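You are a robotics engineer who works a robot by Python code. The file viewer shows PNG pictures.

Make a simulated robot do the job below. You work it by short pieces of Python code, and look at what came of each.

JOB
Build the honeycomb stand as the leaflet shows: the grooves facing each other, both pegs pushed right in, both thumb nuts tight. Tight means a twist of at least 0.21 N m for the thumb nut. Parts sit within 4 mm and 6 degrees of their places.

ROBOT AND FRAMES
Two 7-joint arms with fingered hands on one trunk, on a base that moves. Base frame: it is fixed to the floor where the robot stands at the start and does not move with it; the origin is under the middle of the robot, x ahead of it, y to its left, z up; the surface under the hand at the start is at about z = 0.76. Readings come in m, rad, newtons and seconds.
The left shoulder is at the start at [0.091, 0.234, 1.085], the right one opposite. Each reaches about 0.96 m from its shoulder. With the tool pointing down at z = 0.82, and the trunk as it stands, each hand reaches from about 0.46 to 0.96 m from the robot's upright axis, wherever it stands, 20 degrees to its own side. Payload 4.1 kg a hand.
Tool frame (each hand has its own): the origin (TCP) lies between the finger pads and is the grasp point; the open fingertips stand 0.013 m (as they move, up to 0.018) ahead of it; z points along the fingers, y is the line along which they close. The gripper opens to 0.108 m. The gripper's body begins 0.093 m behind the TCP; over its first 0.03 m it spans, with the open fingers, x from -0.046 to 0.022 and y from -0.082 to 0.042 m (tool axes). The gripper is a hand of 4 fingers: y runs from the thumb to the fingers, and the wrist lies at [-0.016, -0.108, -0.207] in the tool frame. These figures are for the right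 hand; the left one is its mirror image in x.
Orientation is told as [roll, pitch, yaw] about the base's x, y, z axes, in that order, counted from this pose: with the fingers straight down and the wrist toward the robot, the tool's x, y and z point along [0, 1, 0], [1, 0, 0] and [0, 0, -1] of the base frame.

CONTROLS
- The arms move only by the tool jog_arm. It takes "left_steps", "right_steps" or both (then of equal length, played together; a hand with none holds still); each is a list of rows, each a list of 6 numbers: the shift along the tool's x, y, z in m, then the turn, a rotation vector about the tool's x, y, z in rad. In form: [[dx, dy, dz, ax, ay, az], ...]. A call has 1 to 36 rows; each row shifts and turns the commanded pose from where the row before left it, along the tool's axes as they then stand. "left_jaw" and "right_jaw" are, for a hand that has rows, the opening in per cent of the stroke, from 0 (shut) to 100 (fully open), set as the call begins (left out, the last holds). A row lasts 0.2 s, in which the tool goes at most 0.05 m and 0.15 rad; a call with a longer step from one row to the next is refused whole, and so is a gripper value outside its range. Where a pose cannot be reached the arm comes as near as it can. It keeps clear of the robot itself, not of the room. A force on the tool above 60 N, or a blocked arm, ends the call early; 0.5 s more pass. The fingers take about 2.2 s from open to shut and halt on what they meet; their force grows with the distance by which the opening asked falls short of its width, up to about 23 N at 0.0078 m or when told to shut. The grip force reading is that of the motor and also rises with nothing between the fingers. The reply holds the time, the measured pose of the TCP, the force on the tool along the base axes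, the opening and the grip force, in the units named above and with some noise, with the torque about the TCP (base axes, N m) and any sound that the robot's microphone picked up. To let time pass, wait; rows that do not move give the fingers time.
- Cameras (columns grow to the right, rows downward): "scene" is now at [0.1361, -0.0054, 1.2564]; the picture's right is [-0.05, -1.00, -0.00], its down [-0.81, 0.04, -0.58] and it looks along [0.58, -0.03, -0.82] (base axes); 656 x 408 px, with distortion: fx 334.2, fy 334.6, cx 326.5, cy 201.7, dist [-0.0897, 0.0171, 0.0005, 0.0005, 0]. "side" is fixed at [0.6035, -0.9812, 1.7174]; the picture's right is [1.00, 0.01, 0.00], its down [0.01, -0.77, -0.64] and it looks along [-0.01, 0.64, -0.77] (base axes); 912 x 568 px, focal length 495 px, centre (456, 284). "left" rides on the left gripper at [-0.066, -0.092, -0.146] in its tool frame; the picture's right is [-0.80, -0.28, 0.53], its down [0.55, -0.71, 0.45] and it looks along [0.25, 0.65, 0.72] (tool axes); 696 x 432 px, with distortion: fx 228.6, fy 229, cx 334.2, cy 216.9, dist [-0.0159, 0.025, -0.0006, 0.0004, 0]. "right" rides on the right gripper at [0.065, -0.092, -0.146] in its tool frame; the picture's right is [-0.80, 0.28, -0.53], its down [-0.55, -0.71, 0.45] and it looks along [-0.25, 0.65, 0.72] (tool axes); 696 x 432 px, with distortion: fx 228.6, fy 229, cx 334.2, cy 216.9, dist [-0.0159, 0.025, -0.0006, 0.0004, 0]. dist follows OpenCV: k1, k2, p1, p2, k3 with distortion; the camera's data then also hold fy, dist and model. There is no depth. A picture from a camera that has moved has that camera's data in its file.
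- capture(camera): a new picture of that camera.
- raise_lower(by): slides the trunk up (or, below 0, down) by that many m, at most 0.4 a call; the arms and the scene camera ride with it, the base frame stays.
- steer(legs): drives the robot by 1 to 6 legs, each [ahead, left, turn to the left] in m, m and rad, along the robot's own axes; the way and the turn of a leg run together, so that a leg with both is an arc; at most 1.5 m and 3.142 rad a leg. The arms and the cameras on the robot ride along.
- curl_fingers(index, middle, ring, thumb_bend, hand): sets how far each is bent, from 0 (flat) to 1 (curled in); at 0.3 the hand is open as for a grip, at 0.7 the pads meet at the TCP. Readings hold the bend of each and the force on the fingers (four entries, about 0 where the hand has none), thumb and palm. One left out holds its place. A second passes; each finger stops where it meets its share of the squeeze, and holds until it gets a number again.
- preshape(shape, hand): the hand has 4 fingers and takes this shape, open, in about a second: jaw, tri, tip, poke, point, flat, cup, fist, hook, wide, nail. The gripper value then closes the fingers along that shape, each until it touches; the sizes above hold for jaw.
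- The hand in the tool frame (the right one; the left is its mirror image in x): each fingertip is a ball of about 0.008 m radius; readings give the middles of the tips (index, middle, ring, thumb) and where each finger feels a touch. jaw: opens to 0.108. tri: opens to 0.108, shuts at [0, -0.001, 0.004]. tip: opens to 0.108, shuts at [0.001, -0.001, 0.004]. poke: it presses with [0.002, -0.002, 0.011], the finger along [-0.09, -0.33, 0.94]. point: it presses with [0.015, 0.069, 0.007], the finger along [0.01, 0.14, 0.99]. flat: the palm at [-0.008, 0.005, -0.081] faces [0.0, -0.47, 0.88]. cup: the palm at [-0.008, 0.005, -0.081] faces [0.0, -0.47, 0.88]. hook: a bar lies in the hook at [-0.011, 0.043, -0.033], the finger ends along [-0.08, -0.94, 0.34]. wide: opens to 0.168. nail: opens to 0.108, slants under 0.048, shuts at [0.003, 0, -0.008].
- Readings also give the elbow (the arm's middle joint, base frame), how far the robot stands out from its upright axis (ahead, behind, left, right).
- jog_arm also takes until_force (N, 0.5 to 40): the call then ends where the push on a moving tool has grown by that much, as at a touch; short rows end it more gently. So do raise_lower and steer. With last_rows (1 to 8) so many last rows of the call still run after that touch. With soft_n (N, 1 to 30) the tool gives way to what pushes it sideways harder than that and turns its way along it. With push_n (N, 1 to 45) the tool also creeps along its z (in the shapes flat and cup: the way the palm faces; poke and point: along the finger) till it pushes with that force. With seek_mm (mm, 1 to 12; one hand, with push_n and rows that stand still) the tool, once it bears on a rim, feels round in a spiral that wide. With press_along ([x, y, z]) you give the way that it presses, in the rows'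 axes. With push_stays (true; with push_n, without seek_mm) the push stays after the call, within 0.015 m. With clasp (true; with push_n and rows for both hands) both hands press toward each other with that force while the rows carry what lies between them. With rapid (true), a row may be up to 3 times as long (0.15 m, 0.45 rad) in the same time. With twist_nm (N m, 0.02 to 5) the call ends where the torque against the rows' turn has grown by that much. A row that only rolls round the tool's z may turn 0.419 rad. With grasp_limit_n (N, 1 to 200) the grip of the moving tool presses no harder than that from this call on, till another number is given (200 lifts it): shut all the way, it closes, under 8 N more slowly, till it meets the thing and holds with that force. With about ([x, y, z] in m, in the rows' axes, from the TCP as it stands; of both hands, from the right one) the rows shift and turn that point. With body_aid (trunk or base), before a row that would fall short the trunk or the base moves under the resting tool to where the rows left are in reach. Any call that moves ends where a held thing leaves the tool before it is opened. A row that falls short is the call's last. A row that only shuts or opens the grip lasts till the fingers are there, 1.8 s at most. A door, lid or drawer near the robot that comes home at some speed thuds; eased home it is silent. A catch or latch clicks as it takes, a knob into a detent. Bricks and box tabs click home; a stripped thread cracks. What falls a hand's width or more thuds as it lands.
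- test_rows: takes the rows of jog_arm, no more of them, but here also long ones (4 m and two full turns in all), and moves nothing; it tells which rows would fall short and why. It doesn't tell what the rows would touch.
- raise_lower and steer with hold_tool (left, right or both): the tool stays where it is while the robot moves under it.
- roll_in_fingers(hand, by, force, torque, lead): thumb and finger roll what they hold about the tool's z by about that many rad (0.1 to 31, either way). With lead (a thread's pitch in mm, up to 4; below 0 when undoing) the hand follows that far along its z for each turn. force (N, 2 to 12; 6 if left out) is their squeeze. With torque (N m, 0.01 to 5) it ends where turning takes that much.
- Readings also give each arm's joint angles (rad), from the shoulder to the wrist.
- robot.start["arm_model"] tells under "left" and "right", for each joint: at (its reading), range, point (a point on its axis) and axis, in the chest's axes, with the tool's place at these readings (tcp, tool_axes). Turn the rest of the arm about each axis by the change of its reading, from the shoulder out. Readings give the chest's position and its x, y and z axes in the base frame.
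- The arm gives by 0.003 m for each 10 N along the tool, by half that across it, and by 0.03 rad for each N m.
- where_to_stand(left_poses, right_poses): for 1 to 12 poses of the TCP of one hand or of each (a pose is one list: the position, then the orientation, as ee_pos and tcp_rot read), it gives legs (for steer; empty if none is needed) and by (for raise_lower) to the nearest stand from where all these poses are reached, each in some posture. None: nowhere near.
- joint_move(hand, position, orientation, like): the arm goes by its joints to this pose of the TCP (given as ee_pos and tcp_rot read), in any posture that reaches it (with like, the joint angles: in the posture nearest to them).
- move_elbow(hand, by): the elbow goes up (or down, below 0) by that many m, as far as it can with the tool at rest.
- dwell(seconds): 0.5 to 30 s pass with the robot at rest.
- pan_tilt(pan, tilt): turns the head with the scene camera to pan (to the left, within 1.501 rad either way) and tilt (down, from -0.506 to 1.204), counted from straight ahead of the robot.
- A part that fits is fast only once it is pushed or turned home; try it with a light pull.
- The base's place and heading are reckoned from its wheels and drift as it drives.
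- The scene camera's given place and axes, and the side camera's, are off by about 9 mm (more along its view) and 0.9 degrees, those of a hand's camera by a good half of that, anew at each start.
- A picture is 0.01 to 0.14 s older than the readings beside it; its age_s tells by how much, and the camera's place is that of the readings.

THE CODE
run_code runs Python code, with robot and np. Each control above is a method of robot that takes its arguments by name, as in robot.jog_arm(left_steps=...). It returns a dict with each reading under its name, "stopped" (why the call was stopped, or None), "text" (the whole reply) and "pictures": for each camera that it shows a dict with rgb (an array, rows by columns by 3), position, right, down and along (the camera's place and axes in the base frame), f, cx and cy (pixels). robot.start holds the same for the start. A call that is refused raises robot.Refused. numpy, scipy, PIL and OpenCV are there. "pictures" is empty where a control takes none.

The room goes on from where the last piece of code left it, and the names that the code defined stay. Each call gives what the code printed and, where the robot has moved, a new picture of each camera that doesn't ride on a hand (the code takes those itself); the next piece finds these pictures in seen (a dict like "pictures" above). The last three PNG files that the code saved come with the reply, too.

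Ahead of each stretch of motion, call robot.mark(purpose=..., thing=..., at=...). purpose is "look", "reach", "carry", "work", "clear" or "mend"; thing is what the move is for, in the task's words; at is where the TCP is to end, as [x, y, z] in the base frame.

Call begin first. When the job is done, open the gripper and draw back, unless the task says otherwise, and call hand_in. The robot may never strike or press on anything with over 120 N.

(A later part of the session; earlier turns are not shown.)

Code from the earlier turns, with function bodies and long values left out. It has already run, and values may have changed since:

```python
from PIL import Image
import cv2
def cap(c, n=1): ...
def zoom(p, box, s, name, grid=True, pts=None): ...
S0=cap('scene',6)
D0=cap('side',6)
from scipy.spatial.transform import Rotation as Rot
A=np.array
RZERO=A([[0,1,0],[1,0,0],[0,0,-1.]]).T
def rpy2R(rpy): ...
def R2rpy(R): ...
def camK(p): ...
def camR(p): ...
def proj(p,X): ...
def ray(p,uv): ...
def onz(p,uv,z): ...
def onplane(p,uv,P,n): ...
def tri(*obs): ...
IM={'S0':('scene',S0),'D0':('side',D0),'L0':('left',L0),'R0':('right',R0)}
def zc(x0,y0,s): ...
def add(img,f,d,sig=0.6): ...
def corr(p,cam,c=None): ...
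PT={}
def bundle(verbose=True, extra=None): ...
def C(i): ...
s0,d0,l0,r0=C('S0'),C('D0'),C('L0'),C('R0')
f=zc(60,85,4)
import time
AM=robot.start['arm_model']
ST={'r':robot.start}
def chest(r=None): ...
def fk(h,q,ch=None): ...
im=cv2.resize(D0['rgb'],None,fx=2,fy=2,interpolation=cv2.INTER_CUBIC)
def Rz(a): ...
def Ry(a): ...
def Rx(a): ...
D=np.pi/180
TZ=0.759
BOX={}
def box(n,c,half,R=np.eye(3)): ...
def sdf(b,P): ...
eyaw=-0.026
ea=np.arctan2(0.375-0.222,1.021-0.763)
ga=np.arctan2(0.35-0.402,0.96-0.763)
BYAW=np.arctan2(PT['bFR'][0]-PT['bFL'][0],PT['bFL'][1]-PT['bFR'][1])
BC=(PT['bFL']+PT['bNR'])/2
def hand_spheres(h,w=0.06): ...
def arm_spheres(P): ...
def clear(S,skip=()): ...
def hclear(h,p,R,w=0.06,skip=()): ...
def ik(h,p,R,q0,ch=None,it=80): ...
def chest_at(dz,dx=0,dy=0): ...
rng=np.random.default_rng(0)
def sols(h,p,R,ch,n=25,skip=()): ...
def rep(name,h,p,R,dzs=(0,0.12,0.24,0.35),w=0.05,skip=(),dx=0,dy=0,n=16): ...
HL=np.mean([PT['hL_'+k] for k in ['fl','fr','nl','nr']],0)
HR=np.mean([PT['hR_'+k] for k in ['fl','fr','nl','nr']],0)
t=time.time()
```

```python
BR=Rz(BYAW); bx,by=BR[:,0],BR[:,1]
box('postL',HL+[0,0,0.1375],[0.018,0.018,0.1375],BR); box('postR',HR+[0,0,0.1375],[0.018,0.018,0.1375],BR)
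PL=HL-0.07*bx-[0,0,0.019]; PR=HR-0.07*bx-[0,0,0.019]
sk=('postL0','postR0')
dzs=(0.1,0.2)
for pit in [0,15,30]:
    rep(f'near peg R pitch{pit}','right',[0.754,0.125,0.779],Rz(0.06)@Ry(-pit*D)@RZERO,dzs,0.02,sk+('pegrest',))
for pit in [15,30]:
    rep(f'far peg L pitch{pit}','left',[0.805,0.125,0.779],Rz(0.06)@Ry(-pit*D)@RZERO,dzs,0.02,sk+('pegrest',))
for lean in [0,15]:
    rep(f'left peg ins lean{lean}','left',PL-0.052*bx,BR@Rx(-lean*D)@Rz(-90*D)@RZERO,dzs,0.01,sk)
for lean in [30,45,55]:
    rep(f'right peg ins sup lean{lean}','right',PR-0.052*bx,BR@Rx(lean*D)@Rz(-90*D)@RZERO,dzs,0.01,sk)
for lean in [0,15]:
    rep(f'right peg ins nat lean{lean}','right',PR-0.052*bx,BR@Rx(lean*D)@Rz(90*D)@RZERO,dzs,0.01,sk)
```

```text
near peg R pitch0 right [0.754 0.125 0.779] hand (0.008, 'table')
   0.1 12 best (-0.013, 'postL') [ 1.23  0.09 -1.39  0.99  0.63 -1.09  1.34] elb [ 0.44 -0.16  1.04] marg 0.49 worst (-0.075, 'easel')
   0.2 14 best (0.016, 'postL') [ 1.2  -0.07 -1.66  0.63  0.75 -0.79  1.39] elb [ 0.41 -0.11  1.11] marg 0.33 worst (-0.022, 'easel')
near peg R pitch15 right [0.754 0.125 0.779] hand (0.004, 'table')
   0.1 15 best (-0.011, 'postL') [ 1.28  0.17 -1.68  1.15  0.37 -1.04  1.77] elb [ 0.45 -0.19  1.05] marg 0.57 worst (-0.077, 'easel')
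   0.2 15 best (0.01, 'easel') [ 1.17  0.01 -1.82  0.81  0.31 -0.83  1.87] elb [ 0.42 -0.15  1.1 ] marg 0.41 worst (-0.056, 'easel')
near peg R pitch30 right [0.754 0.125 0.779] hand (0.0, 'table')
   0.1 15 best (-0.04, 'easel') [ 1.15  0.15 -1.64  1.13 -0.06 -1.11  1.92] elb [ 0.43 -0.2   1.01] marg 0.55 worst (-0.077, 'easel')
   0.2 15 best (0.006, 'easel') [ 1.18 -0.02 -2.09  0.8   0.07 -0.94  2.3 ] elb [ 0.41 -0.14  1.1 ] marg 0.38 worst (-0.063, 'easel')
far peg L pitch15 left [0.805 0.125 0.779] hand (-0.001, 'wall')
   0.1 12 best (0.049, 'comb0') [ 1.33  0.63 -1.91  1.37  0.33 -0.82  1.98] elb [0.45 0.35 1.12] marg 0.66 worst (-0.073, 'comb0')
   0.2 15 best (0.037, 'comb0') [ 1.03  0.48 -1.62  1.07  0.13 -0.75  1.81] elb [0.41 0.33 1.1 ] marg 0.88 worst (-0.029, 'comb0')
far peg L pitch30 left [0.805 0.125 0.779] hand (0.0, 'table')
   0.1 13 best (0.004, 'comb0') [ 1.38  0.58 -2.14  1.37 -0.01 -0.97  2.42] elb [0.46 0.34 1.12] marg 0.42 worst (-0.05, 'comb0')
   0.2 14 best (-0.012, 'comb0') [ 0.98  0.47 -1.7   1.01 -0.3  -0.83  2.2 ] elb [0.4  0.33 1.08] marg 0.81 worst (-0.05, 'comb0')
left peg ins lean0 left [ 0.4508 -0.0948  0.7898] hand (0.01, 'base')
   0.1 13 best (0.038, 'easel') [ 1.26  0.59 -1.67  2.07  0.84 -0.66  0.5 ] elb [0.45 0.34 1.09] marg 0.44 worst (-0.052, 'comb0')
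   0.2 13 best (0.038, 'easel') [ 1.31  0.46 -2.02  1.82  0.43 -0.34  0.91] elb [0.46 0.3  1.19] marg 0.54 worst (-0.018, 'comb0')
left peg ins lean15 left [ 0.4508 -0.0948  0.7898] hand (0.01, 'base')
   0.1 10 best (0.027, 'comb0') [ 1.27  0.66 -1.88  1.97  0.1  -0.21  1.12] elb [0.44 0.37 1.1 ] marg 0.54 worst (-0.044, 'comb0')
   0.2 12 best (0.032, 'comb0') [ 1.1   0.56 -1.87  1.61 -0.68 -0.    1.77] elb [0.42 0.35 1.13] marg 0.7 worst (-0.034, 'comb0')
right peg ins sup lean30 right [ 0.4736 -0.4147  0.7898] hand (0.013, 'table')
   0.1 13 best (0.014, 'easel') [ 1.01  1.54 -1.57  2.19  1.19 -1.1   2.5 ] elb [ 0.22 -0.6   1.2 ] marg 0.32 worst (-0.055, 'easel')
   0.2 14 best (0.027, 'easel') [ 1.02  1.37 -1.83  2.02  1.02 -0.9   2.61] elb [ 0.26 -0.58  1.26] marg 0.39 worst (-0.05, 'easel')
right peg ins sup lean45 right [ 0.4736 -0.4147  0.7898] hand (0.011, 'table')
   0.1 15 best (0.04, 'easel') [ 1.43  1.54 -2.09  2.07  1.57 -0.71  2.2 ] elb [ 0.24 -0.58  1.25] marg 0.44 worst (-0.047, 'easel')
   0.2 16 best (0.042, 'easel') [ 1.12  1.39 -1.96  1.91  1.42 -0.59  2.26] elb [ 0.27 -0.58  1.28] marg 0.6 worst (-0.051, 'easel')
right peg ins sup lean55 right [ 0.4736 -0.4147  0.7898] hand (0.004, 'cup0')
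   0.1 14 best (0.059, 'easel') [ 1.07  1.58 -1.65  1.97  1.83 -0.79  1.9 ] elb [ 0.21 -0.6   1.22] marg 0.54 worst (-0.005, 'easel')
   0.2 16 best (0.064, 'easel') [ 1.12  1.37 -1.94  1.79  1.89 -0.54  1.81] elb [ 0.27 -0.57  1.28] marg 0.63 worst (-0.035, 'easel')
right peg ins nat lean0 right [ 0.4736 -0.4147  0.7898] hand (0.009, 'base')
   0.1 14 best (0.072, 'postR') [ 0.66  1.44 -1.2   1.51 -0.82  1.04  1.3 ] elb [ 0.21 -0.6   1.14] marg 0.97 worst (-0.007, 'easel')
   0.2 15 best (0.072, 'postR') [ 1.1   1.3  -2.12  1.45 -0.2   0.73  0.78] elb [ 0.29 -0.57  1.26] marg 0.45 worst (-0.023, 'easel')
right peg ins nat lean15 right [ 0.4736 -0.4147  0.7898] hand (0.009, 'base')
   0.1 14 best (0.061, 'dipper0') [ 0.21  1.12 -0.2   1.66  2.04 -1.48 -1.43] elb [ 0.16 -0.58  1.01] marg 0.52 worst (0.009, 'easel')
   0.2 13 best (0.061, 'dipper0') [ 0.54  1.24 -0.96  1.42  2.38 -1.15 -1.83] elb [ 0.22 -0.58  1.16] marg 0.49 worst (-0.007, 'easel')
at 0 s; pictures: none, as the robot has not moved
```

```python
dzs=(0.15,0.25)
for dy in [-0.2]:
    k=dict(dy=dy,n=14)
    for tl in [35]:
        rep(f'pickL {tl}','left',[0.691,0.17,0.778],Rx(tl*D)@RZERO,dzs,skip=('postL0','postL','postR','pegrest'),**k)
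        rep(f'placeR {tl}','left',HR+[0,0,0.14],Rz(BYAW)@Rx((tl-90)*D)@RZERO,dzs,skip=('postL0','postL','postR'),**k)
        rep(f'pickR {tl}','right',[0.744,-0.565,0.778],Rx(-tl*D)@RZERO,dzs,skip=('postR0',),**k)
        rep(f'pickR {tl} no post','right',[0.744,-0.565,0.778],Rx(-tl*D)@RZERO,dzs,skip=('postR0','postR'),**k)
        rep(f'placeL {tl}','right',HL+[0,0,0.14],Rz(BYAW)@Rx((90-tl)*D)@RZERO,dzs,skip=('postL',),**k)
    rep(f'far peg L','left',[0.805,0.125,0.779],Rz(0.06)@Ry(-20*D)@RZERO,dzs,0.02,sk+('pegrest',),**k)
    for lean in [0,-15]:
        rep(f'left peg ins lean{lean}','left',PL-0.052*bx,BR@Rx(-lean*D)@Rz(-90*D)@RZERO,dzs,0.01,sk,**k)
        rep(f'right peg ins L lean{lean}','left',PR-0.052*bx,BR@Rx(-lean*D)@Rz(-90*D)@RZERO,dzs,0.01,sk,**k)
    rep('tray','left',[0.41,0.31,0.775],Rz(-90*D)@RZERO,dzs,0.05,('tray0',),**k)
    rep('comb','left',[0.402,0.137,0.905],Rz(-70*D)@RZERO,dzs,0.03,('comb0',),**k)
    rep('comb hi','left',BC+[0,0,0.44],BR@RZERO,dzs,0.03,('comb0',),**k)
    rep('tray lo','left',BC+[0,0,0.085],BR@RZERO,dzs,0.05,('comb0',),**k)
    rep('cup','right',[0.425,-0.541,0.785],Rz(70*D)@RZERO,dzs,0.07,('cup0',),**k)
    rep('cup pl','right',BC+[0,0,0.02],Rz(30*D)@RZERO,dzs,0.07,('cup0',),**k)
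    rep('bar','right',[0.737,-0.216,0.77],RZERO,dzs,0.05,('bar0',),**k)
    rep('bar','left',[0.737,-0.216,0.77],RZERO,dzs,0.05,('bar0',),**k)
```

```text
pickL 35 left [0.691 0.17  0.778] hand (0.003, 'table')
   0.15 13 best (0.064, 'comb0') [ 1.27  0.89 -2.04  1.61  0.43 -1.12  1.51] elb [0.4  0.25 1.18] marg 0.53 worst (-0.061, 'comb0')
   0.25 13 best (0.061, 'comb0') [ 0.94  0.76 -1.76  1.31  0.25 -1.08  1.38] elb [0.37 0.23 1.16] marg 0.8 worst (-0.035, 'easel')
placeR 35 left [ 0.5953 -0.4062  0.9488] hand (0.09, 'easel')
   0.15 10 best (0.025, 'easel') [ 1.07  0.41 -1.45  1.79  0.02 -0.87  2.52] elb [0.43 0.1  1.06] marg 0.48 worst (-0.041, 'easel')
   0.25 10 best (-0.031, 'easel') [ 0.76  0.28 -1.3   1.58 -0.13 -0.72  2.29] elb [0.36 0.08 1.05] marg 0.68 worst (-0.044, 'easel')
pickR 35 right [ 0.744 -0.565  0.778] hand (0.003, 'table')
   0.15 14 best (-0.012, 'postR') [ 0.74  0.67 -1.03  1.32  0.13 -1.25  0.78] elb [ 0.34 -0.62  1.01] marg 0.76 worst (-0.012, 'postR')
   0.25 11 best (-0.012, 'postR') [ 0.96  0.64 -1.71  1.06  0.32 -0.97  1.26] elb [ 0.39 -0.59  1.15] marg 0.86 worst (-0.012, 'postR')
pickR 35 no post right [ 0.744 -0.565  0.778] hand (0.003, 'table')
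   0.15 13 best (0.074, 'sign0') [ 0.81  0.72 -1.17  1.34  0.2  -1.23  0.88] elb [ 0.36 -0.63  1.03] marg 0.77 worst (-0.077, 'easel')
   0.25 12 best (0.074, 'sign0') [ 0.95  0.64 -1.7   1.06  0.32 -0.97  1.26] elb [ 0.39 -0.6   1.15] marg 0.87 worst (-0.048, 'easel')
placeL 35 right [ 0.5725 -0.0863  0.9488] hand (0.087, 'easel')
   0.15 12 best (0.023, 'easel') [ 0.97  0.66 -1.4   1.97  0.07 -0.67  2.34] elb [ 0.39 -0.6   1.06] marg 0.54 worst (-0.052, 'easel')
   0.25 12 best (0.021, 'easel') [ 0.84  0.59 -1.46  1.74 -0.19 -0.5   2.48] elb [ 0.37 -0.59  1.11] marg 0.53 worst (-0.042, 'easel')
far peg L left [0.805 0.125 0.779] hand (0.003, 'table')
   0.15 14 best (0.024, 'comb0') [ 1.07  0.88 -1.78  1.19 -0.15 -0.51  2.16] elb [0.38 0.26 1.12] marg 0.78 worst (-0.084, 'comb0')
   0.25 11 best (0.044, 'comb0') [ 1.27  0.04  2.33  0.82 -0.17 -0.54 -1.86] elb [ 0.44 -0.    1.18] marg 0.23 worst (-0.031, 'easel')
left peg ins lean0 left [ 0.4508 -0.0948  0.7898] hand (0.01, 'base')
   0.15 13 best (0.037, 'easel') [ 1.24  1.01 -1.95  2.17  0.78 -0.31  0.29] elb [0.38 0.28 1.19] marg 0.35 worst (-0.007, 'comb0')
   0.25 11 best (0.038, 'easel') [ 0.5   0.81 -1.13  1.98  1.04 -0.82 -0.43] elb [0.26 0.28 1.08] marg 0.54 worst (-0.029, 'easel')
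right peg ins L lean0 left [ 0.4736 -0.4147  0.7898] hand (0.009, 'base')
   0.15 9 best (0.033, 'postL') [ 1.61  0.16 -2.16  1.57  0.34 -0.14  1.4 ] elb [ 0.47 -0.04  1.21] marg 0.41 worst (-0.047, 'easel')
   0.25 11 best (0.052, 'postL') [ 1.25  0.12 -1.95  1.42  0.78 -0.32  0.63] elb [ 0.44 -0.02  1.18] marg 0.52 worst (-0.045, 'easel')
left peg ins lean-15 left [ 0.4508 -0.0948  0.7898] hand (0.008, 'base')
   0.15 11 best (0.026, 'easel') [ 1.4   0.87 -2.04  2.18  0.87 -0.55  0.39] elb [0.42 0.23 1.22] marg 0.33 worst (-0.05, 'comb0')
   0.25 8 best (0.026, 'easel') [ 1.12  0.78 -1.92  1.97  0.8  -0.58  0.26] elb [0.4  0.23 1.22] marg 0.54 worst (-0.037, 'easel')
right peg ins L lean-15 left [ 0.4736 -0.4147  0.7898] hand (0.008, 'base')
   0.15 11 best (0.04, 'postR') [ 1.85 -0.07 -2.37  1.29 -0.24  0.23  2.32] elb [ 0.43 -0.14  1.27] marg 0.19 worst (-0.072, 'easel')
   0.25 10 best (0.04, 'postR') [ 1.23  0.01 -1.77  1.33  1.13 -0.73  0.25] elb [ 0.43 -0.06  1.17] marg 0.41 worst (-0.049, 'easel')
tray left [0.41  0.31  0.775] hand (0.004, 'table')
   0.15 12 best (0.169, 'table') [ 0.7   1.56 -1.33  1.66  2.4  -0.9  -1.83] elb [0.19 0.41 1.22] marg 0.46 worst (0.111, 'table')
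   0.25 9 best (0.169, 'table') [ 0.02  0.91 -0.1   1.48  1.56 -1.48 -1.65] elb [0.11 0.34 1.08] marg 0.53 worst (0.16, 'comb0')
comb left [0.402 0.137 0.905] hand (0.093, 'combst')
   0.15 13 best (0.235, 'easel') [ 1.25  1.74 -1.97  2.09 -0.73  0.42  1.68] elb [0.16 0.4  1.31] marg 0.42 worst (0.073, 'table')
   0.25 11 best (0.235, 'easel') [ 0.58  1.55 -1.36  1.92 -0.93  0.41  1.74] elb [0.17 0.41 1.31] marg 0.59 worst (0.142, 'table')
comb hi left [ 0.5792 -0.2469  1.2488] hand (0.193, 'postL')
   0.15 10 best (0.311, 'wall') [ 2.13  0.73 -1.49  1.96  1.51 -1.44  1.76] elb [0.39 0.1  1.47] marg 0.55 worst (0.205, 'postL')
   0.25 10 best (0.311, 'wall') [ 2.24  0.66 -1.88  2.08  1.4  -1.11  1.99] elb [0.38 0.06 1.6 ] marg 0.44 worst (0.219, 'postL')
tray lo left [ 0.5792 -0.2469  0.8938] hand (0.073, 'base')
   0.15 13 best (0.057, 'postL') [ 1.49  0.49 -1.75  1.99  0.72 -1.41  2.09] elb [0.47 0.08 1.21] marg 0.52 worst (-0.051, 'easel')
   0.25 8 best (0.05, 'easel') [ 1.02  0.39 -1.51  1.79  0.37 -1.52  1.8 ] elb [0.42 0.1  1.14] marg 0.49 worst (-0.036, 'easel')
cup right [ 0.425 -0.541  0.785] hand (0.014, 'table')
   0.15 12 best (0.145, 'easel') [ 0.83  1.5  -1.7   1.87 -0.65  0.32  1.49] elb [ 0.21 -0.8   1.21] marg 0.64 worst (0.078, 'table')
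   0.25 14 best (0.146, 'easel') [-0.11  0.65 -0.12  1.94  1.16 -1.31 -0.98] elb [ 0.06 -0.67  1.01] marg 0.58 worst (0.071, 'postR')
cup pl right [ 0.5792 -0.2469  0.8288] hand (0.008, 'base')
   0.15 11 best (0.056, 'postR') [ 1.27  0.8  -1.82  2.01  0.38 -0.86  1.53] elb [ 0.42 -0.62  1.17] marg 0.5 worst (-0.029, 'easel')
   0.25 11 best (0.01, 'easel') [ 0.73  0.63 -1.33  1.8   0.3  -0.96  1.03] elb [ 0.34 -0.61  1.09] marg 0.72 worst (-0.041, 'easel')
bar right [ 0.737 -0.216  0.77 ] hand (-0.001, 'table')
   0.15 13 best (0.002, 'easel') [ 1.06  0.39 -1.42  1.3   0.5  -1.07  1.45] elb [ 0.43 -0.5   1.06] marg 0.79 worst (-0.064, 'easel')
   0.25 10 best (0.028, 'postR') [ 1.    0.26 -1.57  0.99  0.45 -0.83  1.52] elb [ 0.41 -0.45  1.12] marg 0.66 worst (-0.043, 'easel')
bar left [ 0.737 -0.216  0.77 ] hand (-0.001, 'table')
   0.15 13 best (-0.016, 'postL') [ 0.85  0.17 -0.98  1.17  0.23 -1.19  1.11] elb [0.38 0.03 0.98] marg 0.57 worst (-0.075, 'easel')
   0.25 13 best (-0.018, 'postL') [ 0.93  0.15 -1.36  0.88  0.35 -0.87  1.37] elb [0.39 0.01 1.09] marg 0.55 worst (-0.055, 'easel')
at 0 s; pictures: none, as the robot has not moved
```

```python
zoom(D0,(60,30,360,568),2,'a.png')
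zoom(S0,(0,330,656,408),2,'b.png')
zoom(D0,(500,60,700,568),2,'c.png')
```

```text
at 0 s; pictures: a.png, b.png, c.png
```

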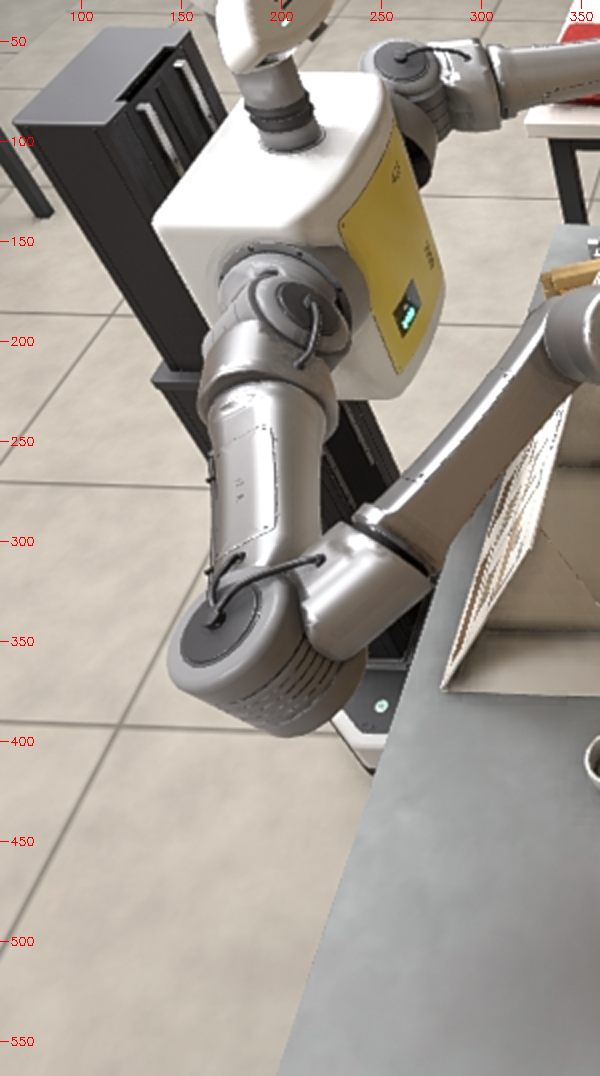

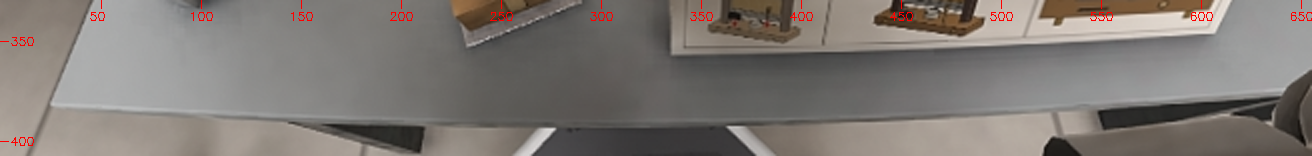

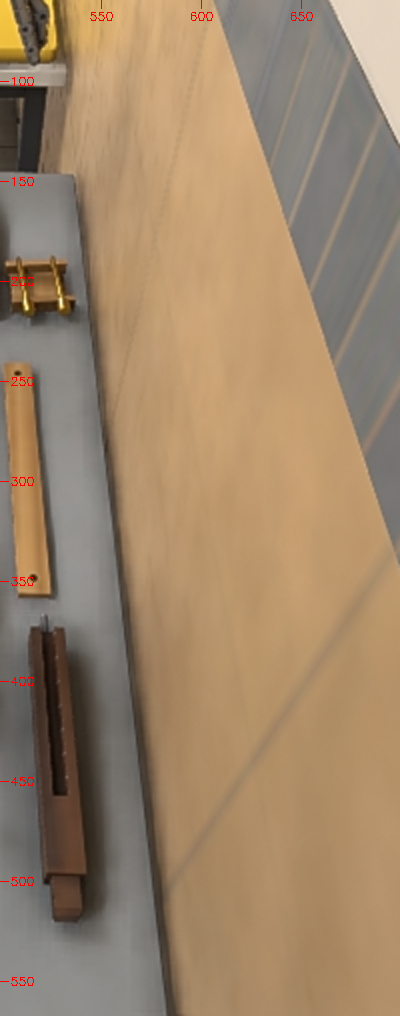

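```python
def vline(*obs):
    M=np.zeros((2,2)); b=np.zeros(2)
    for p,uv in obs:
        v=ray(p,uv)[:2]; v/=np.linalg.norm(v); Q=np.eye(2)-np.outer(v,v); M+=Q; b+=Q@A(p['position'])[:2]
    return np.linalg.solve(M,b)
print('wall seam',vline((s0,(368.3,87)),(r0,(232,105)),(l0,(518,110))), vline((d0,(592,110)),(s0,(368.3,87))))
print('legs',onz(s0,(210,405),0.0),onz(s0,(550,387),0.0),onz(s0,(290,400),0.25),onz(s0,(370,400),0.25))
def sweep(h,p,R,ch,q0=None,step=0.08,n=30):
    lo,hi=A(AM[h]['range']).T
    seeds=[q0] if q0 is not None else [[1.2,0.8,-1.8,1.6,0.4,-0.9,1.5],[1.0,1.2,-1.5,1.8,-0.5,0.5,1.2],[1.2,0.8,-1.8,1.6,1.2,-0.8,0.4]]
    for s in seeds:
        q,ok=ik(h,A(p),R,s,ch,60)
        if ok: break
    if not ok: return []
    out=[q]
    for sg in [1,-1]:
        qq=q.copy(); prev=None
        for i in range(n):
            pp,RR,P,Ax=fk(h,qq,ch); J=np.r_[np.cross(Ax,pp-P).T,Ax.T]; v=np.linalg.svd(J)[2][-1]
            if prev is None: v=v*sg*np.sign(v[2]+1e-9)
            elif v@prev<0: v=-v
            prev=v; q2=qq+v*step*2
            if (q2<lo).any() or (q2>hi).any(): break
            qq,ok=ik(h,A(p),R,q2,ch,8)
            if not ok: break
            out.append(qq) if sg>0 else out.insert(0,qq)
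    return out
def best(h,p,R,ch,skip=(),q0=None):
    o=sweep(h,p,R,ch,q0); lo,hi=A(AM[h]['range']).T
    L=[(clear(arm_spheres(fk(h,q,ch)[2]),skip),q,fk(h,q,ch)[2][3]) for q in o if np.minimum(q-lo,hi-q).min()>0.12]
    if not L: return None
    return max(L,key=lambda s:s[0][0])
box('frame',BC+[0,0,0.165],[0.024,0.15,0.095],BR)
late=('postL0','postR0','comb0','tray0','cup0','bar0')
SL=PT['sl_fl']/4+PT['sl_fr']/4+PT['sl_nl']/4+PT['sl_nr']/4
KEY=[('pickR','right',[0.744,-0.565,0.778],Rx(-35*D)@RZERO,('postR0','postR','postL','frame')),
('placeL','right',HL+[0,0,0.14],BR@Rx(55*D)@RZERO,('postR','postL','frame')),
('pickL','left',[0.691,0.17,0.778],Rx(35*D)@RZERO,('postL0','postR','frame')),
('placeR','left',HR+[0,0,0.14],BR@Rx(-55*D)@RZERO,('postR','frame')),
('farpeg','left',[0.805,0.125,0.779],Rz(0.06)@Ry(-18*D)@RZERO,sk+('frame',)),
('pegL','left',PL-0.052*bx,BR@Rz(-90*D)@RZERO,sk+('frame',)),
('pegR','left',PR-0.06*bx,BR@Rz(-90*D)@RZERO,sk+('frame',)),
('cup','right',BC+[0,0,0.02],Rz(20*D)@RZERO,sk+('frame',)),
('bar','right',[0.737,-0.23,0.77],RZERO,sk+('frame',)),
('traylo','left',BC+[0,0,0.085],BR@RZERO,sk+('frame',)),
('dip','right',PT['dip']+[0,0,0.07],BR@Ry(-15*D)@Rz(90*D)@RZERO,late),
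('sign','right',SL+[0,0,0.03],BR@Ry(-15*D)@Rz(90*D)@RZERO,late),
('signL','left',SL+[0,0,0.03],BR@Ry(-15*D)@Rz(-90*D)@RZERO,late)]
t=time.time()
for dx,dy,dz in [(0,-0.2,0.15),(0.08,-0.2,0.2),(0.08,-0.14,0.2),(0.08,-0.2,0.3),(0.14,-0.18,0.28)]:
    print(dx,dy,dz)
    for n,h,p,R,s in KEY:
        b=best(h,p,R,chest_at(dz,dx,dy),s); print('   ',n,None if b is None else (b[0],np.round(b[1],2),np.round(b[2],2)))
print(time.time()-t)
```

```text
wall seam [ 0.8412 -0.1427] [ 0.8482 -0.1419]
legs [0.2296 0.3734 0.    ] [ 0.2266 -0.8124  0.    ] [0.2187 0.082  0.25  ] [ 0.2106 -0.1351  0.25  ]
0 -0.2 0.15
    pickR ((0.074, 'sign0'), array([ 1.47,  0.7 , -2.39,  1.42,  0.62, -0.88,  1.67]), array([ 0.45, -0.58,  1.22]))
    placeL ((0.051, 'easel'), array([ 1.24,  0.71, -1.72,  1.92, -0.19, -0.59,  2.85]), array([ 0.43, -0.59,  1.15]))
    pickL ((0.07, 'comb0'), array([ 1.47,  0.8 , -2.39,  1.62,  0.5 , -1.  ,  1.75]), array([0.43, 0.21, 1.23]))
    placeR ((0.041, 'easel'), array([ 1.16,  0.44, -1.55,  1.79, -0.01, -0.85,  2.66]), array([0.44, 0.1 , 1.09]))
    farpeg ((0.05, 'comb0'), array([ 1.39,  0.77, -2.42,  1.14, -0.29, -0.45,  2.84]), array([0.43, 0.21, 1.2 ]))
    pegL ((0.038, 'easel'), array([ 0.64,  0.91, -1.01,  1.81, -1.69,  0.89,  2.41]), array([0.29, 0.3 , 1.04]))
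    pegR ((0.039, 'postL'), array([ 1.32,  0.24, -1.75,  1.69,  0.88, -0.56,  0.55]), array([0.46, 0.01, 1.12]))
    cup ((0.054, 'easel'), array([ 1.76,  0.57, -2.44,  1.97,  0.17, -0.71,  2.41]), array([ 0.46, -0.5 ,  1.31]))
    bar ((0.011, 'postR'), array([ 1.61,  0.31, -2.4 ,  1.36,  0.72, -0.56,  2.24]), array([ 0.48, -0.42,  1.23]))
    traylo ((0.068, 'easel'), array([ 2.09,  0.23, -2.41,  1.99,  0.81, -0.78,  2.68]), array([ 0.43, -0.07,  1.39]))
    dip ((0.018, 'postR'), array([ 0.4 ,  0.33, -0.03,  1.8 , -2.14,  1.73,  1.88]), array([ 0.25, -0.55,  0.9 ]))
    sign ((0.011, 'frame'), array([ 1.43,  0.67, -1.77,  1.69, -1.68,  0.35,  2.75]), array([ 0.45, -0.56,  1.21]))
    signL ((0.022, 'postL'), array([ 1.78,  0.64, -2.42,  1.82, -1.09, -0.22,  2.48]), array([0.46, 0.12, 1.32]))
0.08 -0.2 0.2
    pickR ((0.074, 'sign0'), array([ 1.38,  0.75, -2.39,  1.59,  0.43, -1.03,  1.83]), array([ 0.51, -0.6 ,  1.24]))
    placeL ((0.051, 'easel'), array([ 1.06,  0.68, -1.74,  2.04, -0.33, -0.77,  2.81]), array([ 0.49, -0.6 ,  1.14]))
    pickL ((0.07, 'comb0'), array([ 1.36,  0.82, -2.4 ,  1.76,  0.33, -1.15,  1.89]), array([0.5 , 0.23, 1.24]))
    placeR ((0.038, 'postL'), array([ 0.88,  0.36, -1.48,  1.89, -0.17, -0.99,  2.5 ]), array([0.46, 0.1 , 1.04]))
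    farpeg ((0.05, 'comb0'), array([ 1.3 ,  0.84, -2.4 ,  1.35, -0.34, -0.67,  2.8 ]), array([0.49, 0.24, 1.23]))
    pegL ((0.038, 'easel'), array([ 1.43,  0.78, -2.41,  1.94, -1.13, -0.22,  2.3 ]), array([0.51, 0.21, 1.26]))
    pegR ((0.047, 'easel'), array([ 1.74, -0.07, -2.38,  1.47, -0.8 , -0.22,  2.82]), array([ 0.52, -0.13,  1.28]))
    cup ((0.054, 'easel'), array([ 0.98,  0.74, -1.71,  2.13,  0.17, -1.21,  1.64]), array([ 0.46, -0.63,  1.12]))
    bar ((0.002, 'postR'), array([ 0.75,  0.38, -1.2 ,  1.48,  0.2 , -1.21,  1.35]), array([ 0.43, -0.52,  1.01]))
    traylo ((0.068, 'easel'), array([ 1.99,  0.16, -2.39,  2.12,  0.7 , -0.99,  2.88]), array([ 0.52, -0.08,  1.4 ]))
    dip ((0.018, 'postR'), array([ 0.24,  0.61, -0.32,  1.96, -1.99,  1.39,  2.03]), array([ 0.27, -0.65,  0.97]))
    sign ((0.01, 'frame'), array([ 1.67,  0.44, -2.42,  1.91, -0.65, -0.41,  1.96]), array([ 0.55, -0.46,  1.31]))
    signL ((0.022, 'postL'), array([ 1.56,  0.66, -2.41,  2.04, -0.54, -0.49,  1.73]), array([0.54, 0.15, 1.3 ]))
0.08 -0.14 0.2
    pickR ((0.074, 'sign0'), array([ 1.35,  0.85, -2.4 ,  1.55,  0.34, -0.94,  1.82]), array([ 0.5 , -0.58,  1.24]))
    placeL ((0.051, 'easel'), array([ 0.98,  0.84, -1.7 ,  2.1 , -0.39, -0.67,  2.79]), array([ 0.45, -0.6 ,  1.14]))
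    pickL ((0.07, 'comb0'), array([ 1.38,  0.71, -2.37,  1.78,  0.43, -1.23,  1.91]), array([0.52, 0.25, 1.24]))
    placeR ((0.035, 'comb0'), array([ 0.85,  0.19, -1.42,  1.75, -0.16, -1.01,  2.41]), array([0.45, 0.1 , 1.02]))
    farpeg ((0.05, 'comb0'), array([ 1.31,  0.76, -2.35,  1.41, -0.2 , -0.76,  2.66]), array([0.51, 0.27, 1.22]))
    pegL ((0.038, 'easel'), array([ 1.46,  0.62, -2.42,  1.95, -0.82, -0.31,  2.11]), array([0.54, 0.21, 1.26]))
    pegR ((0.047, 'easel'), array([ 1.71, -0.17, -2.31,  1.29, -0.83, -0.09,  2.87]), array([ 0.5 , -0.1 ,  1.26]))
    cup ((0.054, 'easel'), array([ 1.11,  0.89, -1.91,  2.16,  0.09, -1.05,  1.79]), array([ 0.46, -0.6 ,  1.18]))
    bar ((0.003, 'postR'), array([ 1.5 ,  0.47, -2.4 ,  1.59,  0.36, -0.72,  2.45]), array([ 0.55, -0.43,  1.25]))
    traylo ((0.068, 'easel'), array([ 2.03,  0.03, -2.32,  2.  ,  0.86, -0.95,  2.82]), array([ 0.5 , -0.07,  1.4 ]))
    dip ((0.018, 'postR'), array([ 0.13,  0.48, -0.03,  1.94, -2.01,  1.61,  1.81]), array([ 0.23, -0.55,  0.94]))
    sign ((0.01, 'frame'), array([ 1.61,  0.61, -2.43,  1.95, -0.78, -0.36,  1.93]), array([ 0.54, -0.47,  1.31]))
    signL ((0.022, 'postL'), array([ 1.66,  0.46, -2.44,  1.99, -0.49, -0.54,  1.89]), array([0.55, 0.13, 1.31]))
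0.08 -0.2 0.3
    pickR ((0.074, 'sign0'), array([ 1.18,  0.59, -2.41,  1.28,  0.4 , -0.93,  1.89]), array([ 0.51, -0.57,  1.25]))
    placeL ((0.051, 'easel'), array([ 0.83,  0.59, -1.67,  1.78, -0.54, -0.61,  2.83]), array([ 0.44, -0.59,  1.15]))
    pickL ((0.07, 'comb0'), array([ 1.17,  0.67, -2.41,  1.46,  0.3 , -1.05,  1.97]), array([0.5 , 0.19, 1.26]))
    placeR ((0.044, 'postL'), array([ 0.83,  0.33, -1.62,  1.63, -0.4 , -0.81,  2.74]), array([0.45, 0.09, 1.12]))
    farpeg ((0.05, 'comb0'), array([ 1.03,  0.7 , -2.22,  0.98, -0.48, -0.57,  2.84]), array([0.47, 0.21, 1.22]))
    pegL ((0.038, 'easel'), array([ 1.27,  0.61, -2.41,  1.65, -1.45, -0.26,  2.64]), array([0.52, 0.17, 1.29]))
    pegR ((0.047, 'easel'), array([ 1.44, -0.13, -2.39,  1.18, -1.02, -0.13,  2.86]), array([ 0.51, -0.12,  1.27]))
    cup ((0.054, 'easel'), array([ 0.99,  0.63, -1.93,  1.86,  0.02, -1.02,  1.86]), array([ 0.47, -0.59,  1.2 ]))
    bar ((0.014, 'postR'), array([ 0.71,  0.28, -1.31,  1.16,  0.12, -0.96,  1.44]), array([ 0.42, -0.49,  1.09]))
    traylo ((0.068, 'easel'), array([ 1.72,  0.09, -2.42,  1.93,  0.6 , -1.07,  2.85]), array([ 0.54, -0.07,  1.39]))
    dip ((0.018, 'postR'), array([ 0.07,  0.35, -0.17,  1.78, -2.18,  1.42,  1.68]), array([ 0.21, -0.57,  1.01]))
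    sign ((0.01, 'frame'), array([ 1.46,  0.34, -2.44,  1.66, -0.8 , -0.4 ,  2.06]), array([ 0.55, -0.45,  1.32]))
    signL ((0.022, 'postL'), array([ 1.35,  0.56, -2.4 ,  1.78, -0.7 , -0.47,  1.83]), array([0.53, 0.14, 1.31]))
0.14 -0.18 0.28
    pickR ((0.074, 'sign0'), array([ 1.2 ,  0.73, -2.41,  1.54,  0.27, -1.07,  1.96]), array([ 0.55, -0.59,  1.26]))
    placeL ((0.051, 'easel'), array([ 0.84,  0.66, -1.78,  1.98, -0.58, -0.78,  2.84]), array([ 0.5 , -0.59,  1.15]))
    pickL ((0.07, 'comb0'), array([ 1.19,  0.72, -2.41,  1.7 ,  0.25, -1.24,  2.02]), array([0.55, 0.23, 1.25]))
    placeR ((0.036, 'postL'), array([ 0.71,  0.27, -1.57,  1.76, -0.4 , -0.97,  2.56]), array([0.47, 0.1 , 1.06]))
    farpeg ((0.05, 'comb0'), array([ 1.17,  0.73, -2.44,  1.33, -0.37, -0.84,  2.87]), array([0.55, 0.24, 1.25]))
    pegL ((0.038, 'easel'), array([ 1.2 ,  0.66, -2.43,  1.89, -0.87, -0.4 ,  1.94]), array([0.56, 0.21, 1.25]))
    pegR ((0.047, 'easel'), array([ 1.5 , -0.18, -2.42,  1.42, -0.39, -0.34,  2.31]), array([ 0.56, -0.12,  1.26]))
    cup ((0.054, 'easel'), array([ 0.79,  0.72, -1.79,  2.05, -0.07, -1.18,  1.69]), array([ 0.48, -0.62,  1.14]))
    bar ((0.006, 'postR'), array([ 1.37,  0.31, -2.43,  1.52,  0.3 , -0.83,  2.58]), array([ 0.6 , -0.43,  1.26]))
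    traylo ((0.068, 'easel'), array([ 1.67,  0.09, -2.29,  2.06,  0.64, -1.29,  2.82]), array([ 0.6 , -0.05,  1.35]))
    dip ((0.018, 'postR'), array([ 1.37,  0.95, -2.39,  1.98, -1.15, -0.27,  1.9 ]), array([ 0.54, -0.65,  1.35]))
    sign ((0.01, 'frame'), array([ 1.1 ,  0.62, -2.09,  2.01, -0.16, -0.56,  0.94]), array([ 0.55, -0.56,  1.21]))
    signL ((0.022, 'postL'), array([ 1.32,  0.54, -2.39,  1.99, -0.49, -0.67,  1.57]), array([0.59, 0.15, 1.27]))
6.609198808670044
at 0 s; pictures: none, as the robot has not moved
```

```python
def upd(r):
    ST['r']=r; return r
def show(r,hs=('left','right')):
    print('t',r['time'],'stopped',r['stopped'],'chest',r['chest position'],'xyh',r['robot x, y, heading'])
    for h in hs:
        print(h,A(r[h+'_ee_pos']),np.round(A(r[h+'_tcp_rot'])/D,1),'F',r[h+'_force'],'T',r[h+'_ft_torque'],'w',r[h+'_gripper_width'],'g',r[h+'_grasp_force'],'q',r[h+'_joint angles'],'elb',r[h+'_elbow'])
robot.mark(purpose='reach',thing='posts',at=[0.644,-0.561,1.258])
r=upd(robot.raise_lower(by=0.25,hold_tool='left')); print(r['text'])
def snap(name,cam,n=4):
    p=cap(cam,n); IM[name]=(cam,p); return p
S1=snap('S1','scene',6); R1=snap('R1','right'); L1=snap('L1','left'); D1=snap('D1','side')
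Image.fromarray(R1['rgb']).save('a.png')
```

```text
time: 4.2
left_ee_pos: [0.6732, 0.1425, 1.1142]
left_tcp_rot: [0.003, 0.001, 0.001]
left_force: [-0.2, 0.8, 0.4]
left_ft_torque: [-0.02, 0.0, -0.01]
left_gripper_width: 0.1075
left_grasp_force: 0.1
left_shape: jaw
left_bend: [0.3, 0.3, 0.3, 0.3]
left_finger forces: [0.0, 0.0, 0.1, 0.0, 0.1, 0.0]
left_fingertips: [[-0.0096, 0.0606, 0.0036], [0.0103, 0.0627, 0.0038], [0.0278, 0.0618, -0.0006], [0.0067, -0.0608, 0.0018]]
left_joint angles: [0.923, 0.681, -0.742, 1.993, 0.63, -1.707, 1.087]
left_elbow: [0.3912, 0.4136, 1.1698]
right_ee_pos: [0.5632, -0.3708, 1.2564]
right_tcp_rot: [0.003, 0.001, 0.0]
right_force: [0.7, 0.8, -0.1]
right_ft_torque: [0.02, 0.03, -0.01]
right_gripper_width: 0.1075
right_grasp_force: 0.1
right_shape: jaw
right_bend: [0.3, 0.3, 0.3, 0.3]
right_finger forces: [0.0, 0.1, 0.0, 0.0, 0.1, 0.1]
right_fingertips: [[0.0088, 0.0602, 0.0034], [-0.01, 0.0616, 0.0037], [-0.0285, 0.0612, 0.0002], [-0.0069, -0.0601, 0.002]]
right_joint angles: [0.764, 1.491, -0.36, 2.278, 1.29, -1.463, 0.962]
right_elbow: [0.2127, -0.5992, 1.3428]
trunk travel left (down, up): [-0.825, 0.115]
robot x, y, heading: [-0.0024, -0.0022, 0.001]
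stands out: [0.756, 0.289, 0.491, 0.675]
chest position: [0.0048, -0.0007, 1.3169]
chest axes: [[1.0, 0.0, -0.0037], [0.0, 1.0, 0.001], [0.0037, -0.001, 1.0]]
head pan, tilt: [-0.051, 0.949]
at 4 s; pictures: scene, side, a.png
```

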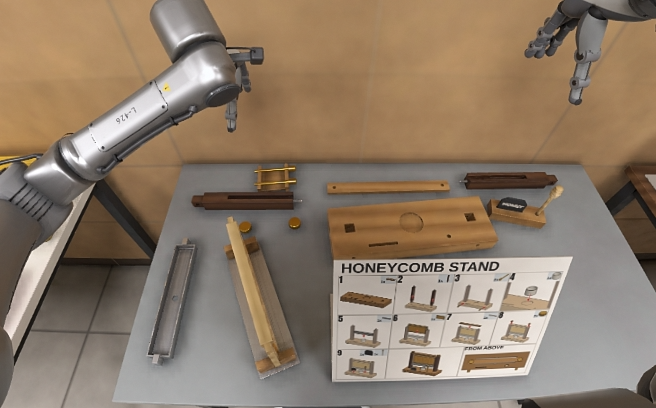

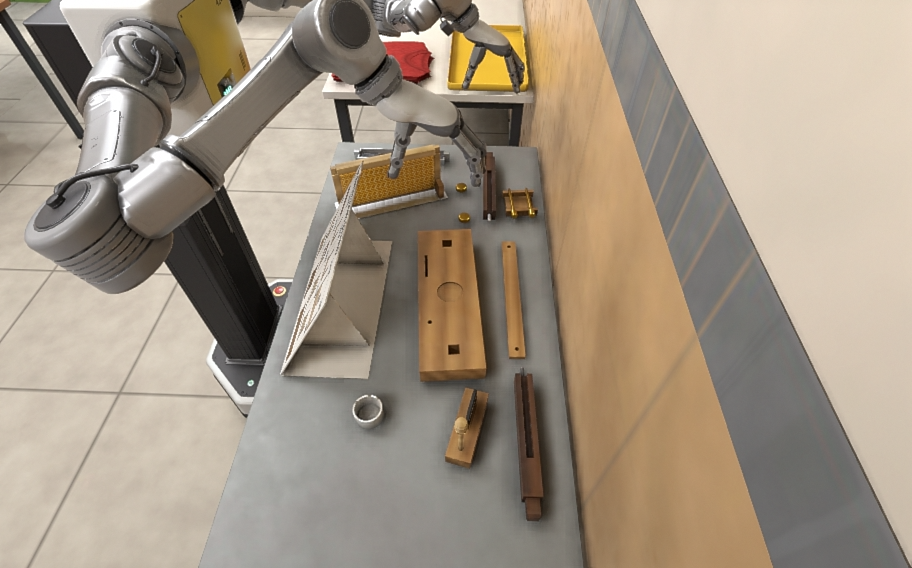

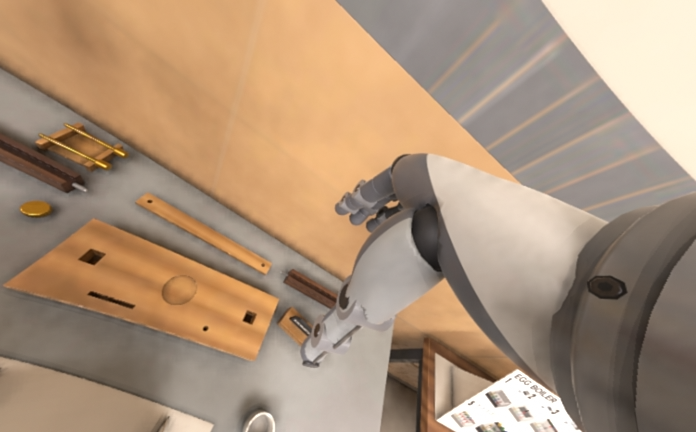

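```python
r=upd(robot.steer(legs=[[0.08,-0.19,0]],hold_tool='left')); show(r); print(r['stands out'])
S2=snap('S2','scene',6); R2=snap('R2','right'); L2=snap('L2','left'); D2=snap('D2','side')
Image.fromarray(R2['rgb']).save('a.png')
```

```text
t 9.3 stopped None chest [0.0826, -0.192, 1.3168] xyh [0.0773, -0.1915, 0.003]
left [0.673  0.1415 1.1129] [0.2 0.2 0.1] F [0.9, 0.2, 0.6] T [0.03, -0.01, 0.02] w 0.1075 g 0.1 q [0.536, 1.1, -0.398, 2.25, 0.831, -1.538, 0.92] elb [0.3279, 0.3643, 1.1888]
right [ 0.6421 -0.5628  1.2578] [ 0.1  0.1 -0.1] F [0.5, -0.2, 0.4] T [-0.02, 0.01, 0.02] w 0.1075 g 0.0 q [0.766, 1.489, -0.361, 2.276, 1.288, -1.464, 0.96] elb [0.2895, -0.7933, 1.3409]
[0.676, 0.289, 0.64, 0.673]
at 9 s; pictures: scene, side, a.png
```

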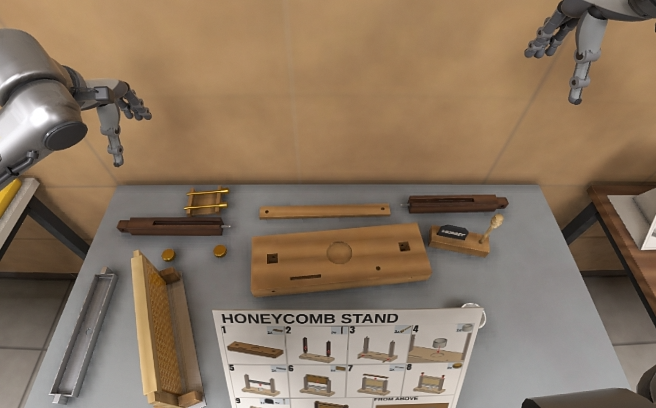

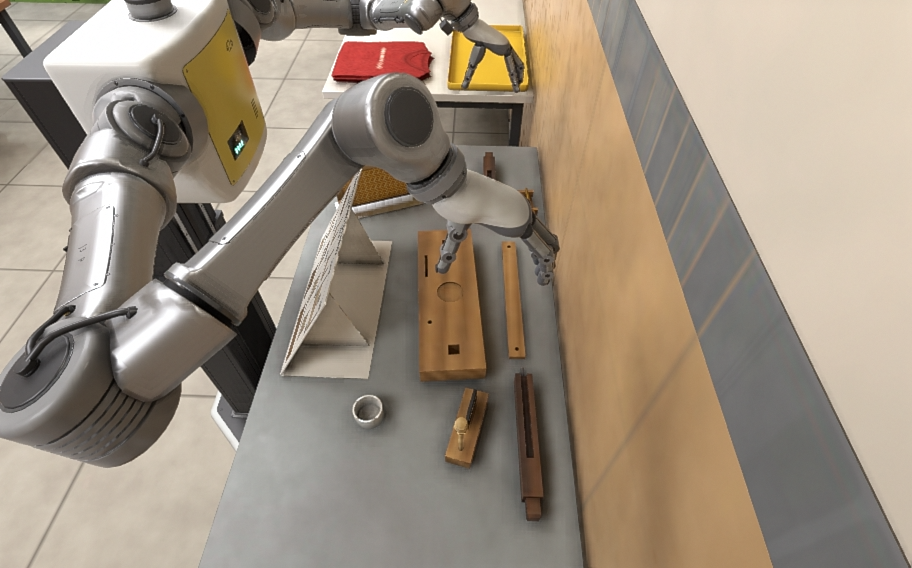

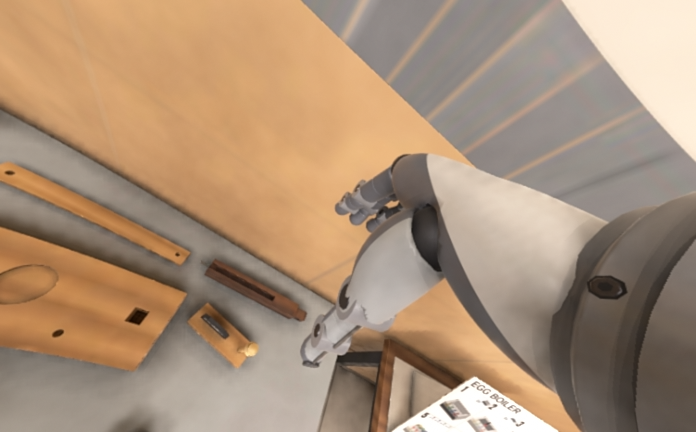

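```python
from scipy.ndimage import map_coordinates, gaussian_filter
_G={}
def gimg(p):
    k=id(p['rgb'])
    if k not in _G: _G[k]=(p['rgb'],[gaussian_filter(p['rgb'][...,c].astype(float),0.5) for c in range(3)])
    return _G[k][1]
def undist(p,uv):
    K,d=camK(p); uv=np.atleast_2d(uv)
    xd=(uv[:,0]-K[0,2])/K[0,0]; yd=(uv[:,1]-K[1,2])/K[1,1]; x,y=xd.copy(),yd.copy()
    for i in range(50):
        r2=x*x+y*y; k=1+d[0]*r2+d[1]*r2**2
        x=0.5*x+0.5*(xd-2*d[2]*x*y-d[3]*(r2+2*x*x))/k; y=0.5*y+0.5*(yd-d[2]*(r2+2*y*y)-2*d[3]*x*y)/k
    return np.c_[x,y,np.ones(len(x))]
def edge_meas(p,X,T,rng_=2.5,thr=6,mask=None):
    # X: model points on edges, T: tangents. returns image points, normals, valid
    uv=proj(p,X); t=proj(p,X+1e-4*T)-uv; t/=np.linalg.norm(t,axis=1)[:,None]+1e-12; n=np.c_[-t[:,1],t[:,0]]
    s=np.arange(-rng_-1,rng_+1.01,0.25); G=gimg(p); H,W=G[0].shape
    prof=0
    for o in (-0.7,0,0.7):
        Q=uv[:,None,:]+s[None,:,None]*n[:,None,:]+o*t[:,None,:]
        prof=prof+np.stack([map_coordinates(g,[Q[...,1],Q[...,0]],order=1,mode='nearest') for g in G],-1)/3
    g=np.linalg.norm(prof[:,4:]-prof[:,:-4],axis=-1); ss=s[2:-2]
    gw=g*np.exp(-0.5*(ss/(rng_*1.2))**2)
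    i=gw.argmax(1); ok=(i>1)&(i<len(ss)-2); i=np.clip(i,2,len(ss)-3); k=np.arange(len(i))
    # centroid around the peak
    w=np.maximum(g-0.6*g[k,i][:,None],0)*(np.abs(ss[None]-ss[i][:,None])<=1.26)
    off=(w*ss).sum(1)/(w.sum(1)+1e-9)
    depth=(X-p['position'])@A(p['along'])
    ok&=(g[k,i]>thr)&(uv[:,0]>4)&(uv[:,0]<W-5)&(uv[:,1]>4)&(uv[:,1]<H-5)&(depth>0.03)
    if mask is not None:
        ok&=~mask[np.clip(uv[:,1].round().astype(int),0,H-1),np.clip(uv[:,0].round().astype(int),0,W-1)]
    return uv+off[:,None]*n,n,ok
def seg(a,b,n,m=0.12):
    a,b=A(a,float),A(b,float); t=np.linspace(m,1-m,n)[:,None]; return a+(b-a)*t,np.tile((b-a)/np.linalg.norm(b-a),(n,1))
def rect(cx,cy,hx,hy,z,nx,ny,m=0.12):
    c=[[cx-hx,cy-hy,z],[cx+hx,cy-hy,z],[cx+hx,cy+hy,z],[cx-hx,cy+hy,z]]
    return [seg(c[0],c[1],nx,m),seg(c[1],c[2],ny,m),seg(c[2],c[3],nx,m),seg(c[3],c[0],ny,m)]
def circ(c,r,n,u=(1,0,0),v=(0,1,0)):
    a=np.linspace(0,2*np.pi,n,endpoint=False)[:,None]; u,v=A(u,float),A(v,float)
    return A(c)+r*(np.cos(a)*u+np.sin(a)*v), -np.sin(a)*u+np.cos(a)*v
def cat(L): return np.concatenate([l[0] for l in L]),np.concatenate([l[1] for l in L])
def xf(XT,R,t): return XT[0]@R.T+t,XT[1]@R.T
def polymask(shape,polys):
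    m=np.zeros(shape[:2],np.uint8)
    for q in polys: cv2.fillPoly(m,[A(q,np.int32)],1)
    return m>0
HM={'right':polymask((432,696),[[(330,208),(342,188),(395,150),(432,148),(696,190),(696,432),(555,432),(540,385),(490,345),(440,285),(395,330),(350,358),(318,372),(297,365),(298,340),(335,290),(355,245),(350,228)]]),
    'left':polymask((432,696),[[(332,208),(320,186),(262,146),(215,143),(0,200),(0,432),(40,432),(140,360),(195,292),(255,340),(305,366),(345,382),(366,372),(360,335),(320,290),(295,240),(315,228)]])}
# local geometry of base, from the first fit
loc=lambda n:(PT[n]-BC)@BR
for n in ['bFL','bFR','bNR','dip','sl_fl','sl_nr']: print(n,loc(n))
print((HL-BC)@BR,(HR-BC)@BR)
for nm,bx_ in [('S2',(240,195,440,305)),('S1',(320,170,510,270))]:
    zoom(IM[nm][1],bx_,7,'a.png' if nm=='S2' else 'b.png',pts=proj(C(nm),[PT[k] for k in PT]))
zoom(R2,(0,150,330,390),4,'c.png',pts=proj(C('R2'),[PT[k] for k in PT]))
```

```text
bFL [ 0.0697  0.2106 -0.    ]
bFR [ 0.0697 -0.2102  0.0001]
bNR [-0.0697 -0.2106  0.    ]
dip [-0.0454 -0.0846  0.    ]
sl_fl [-0.0471  0.1215  0.    ]
sl_nr [-0.054   0.0495  0.    ]
[0.0044 0.1606 0.    ] [ 0.005  -0.1601  0.    ]
at 9 s; pictures: a.png, b.png, c.png
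```

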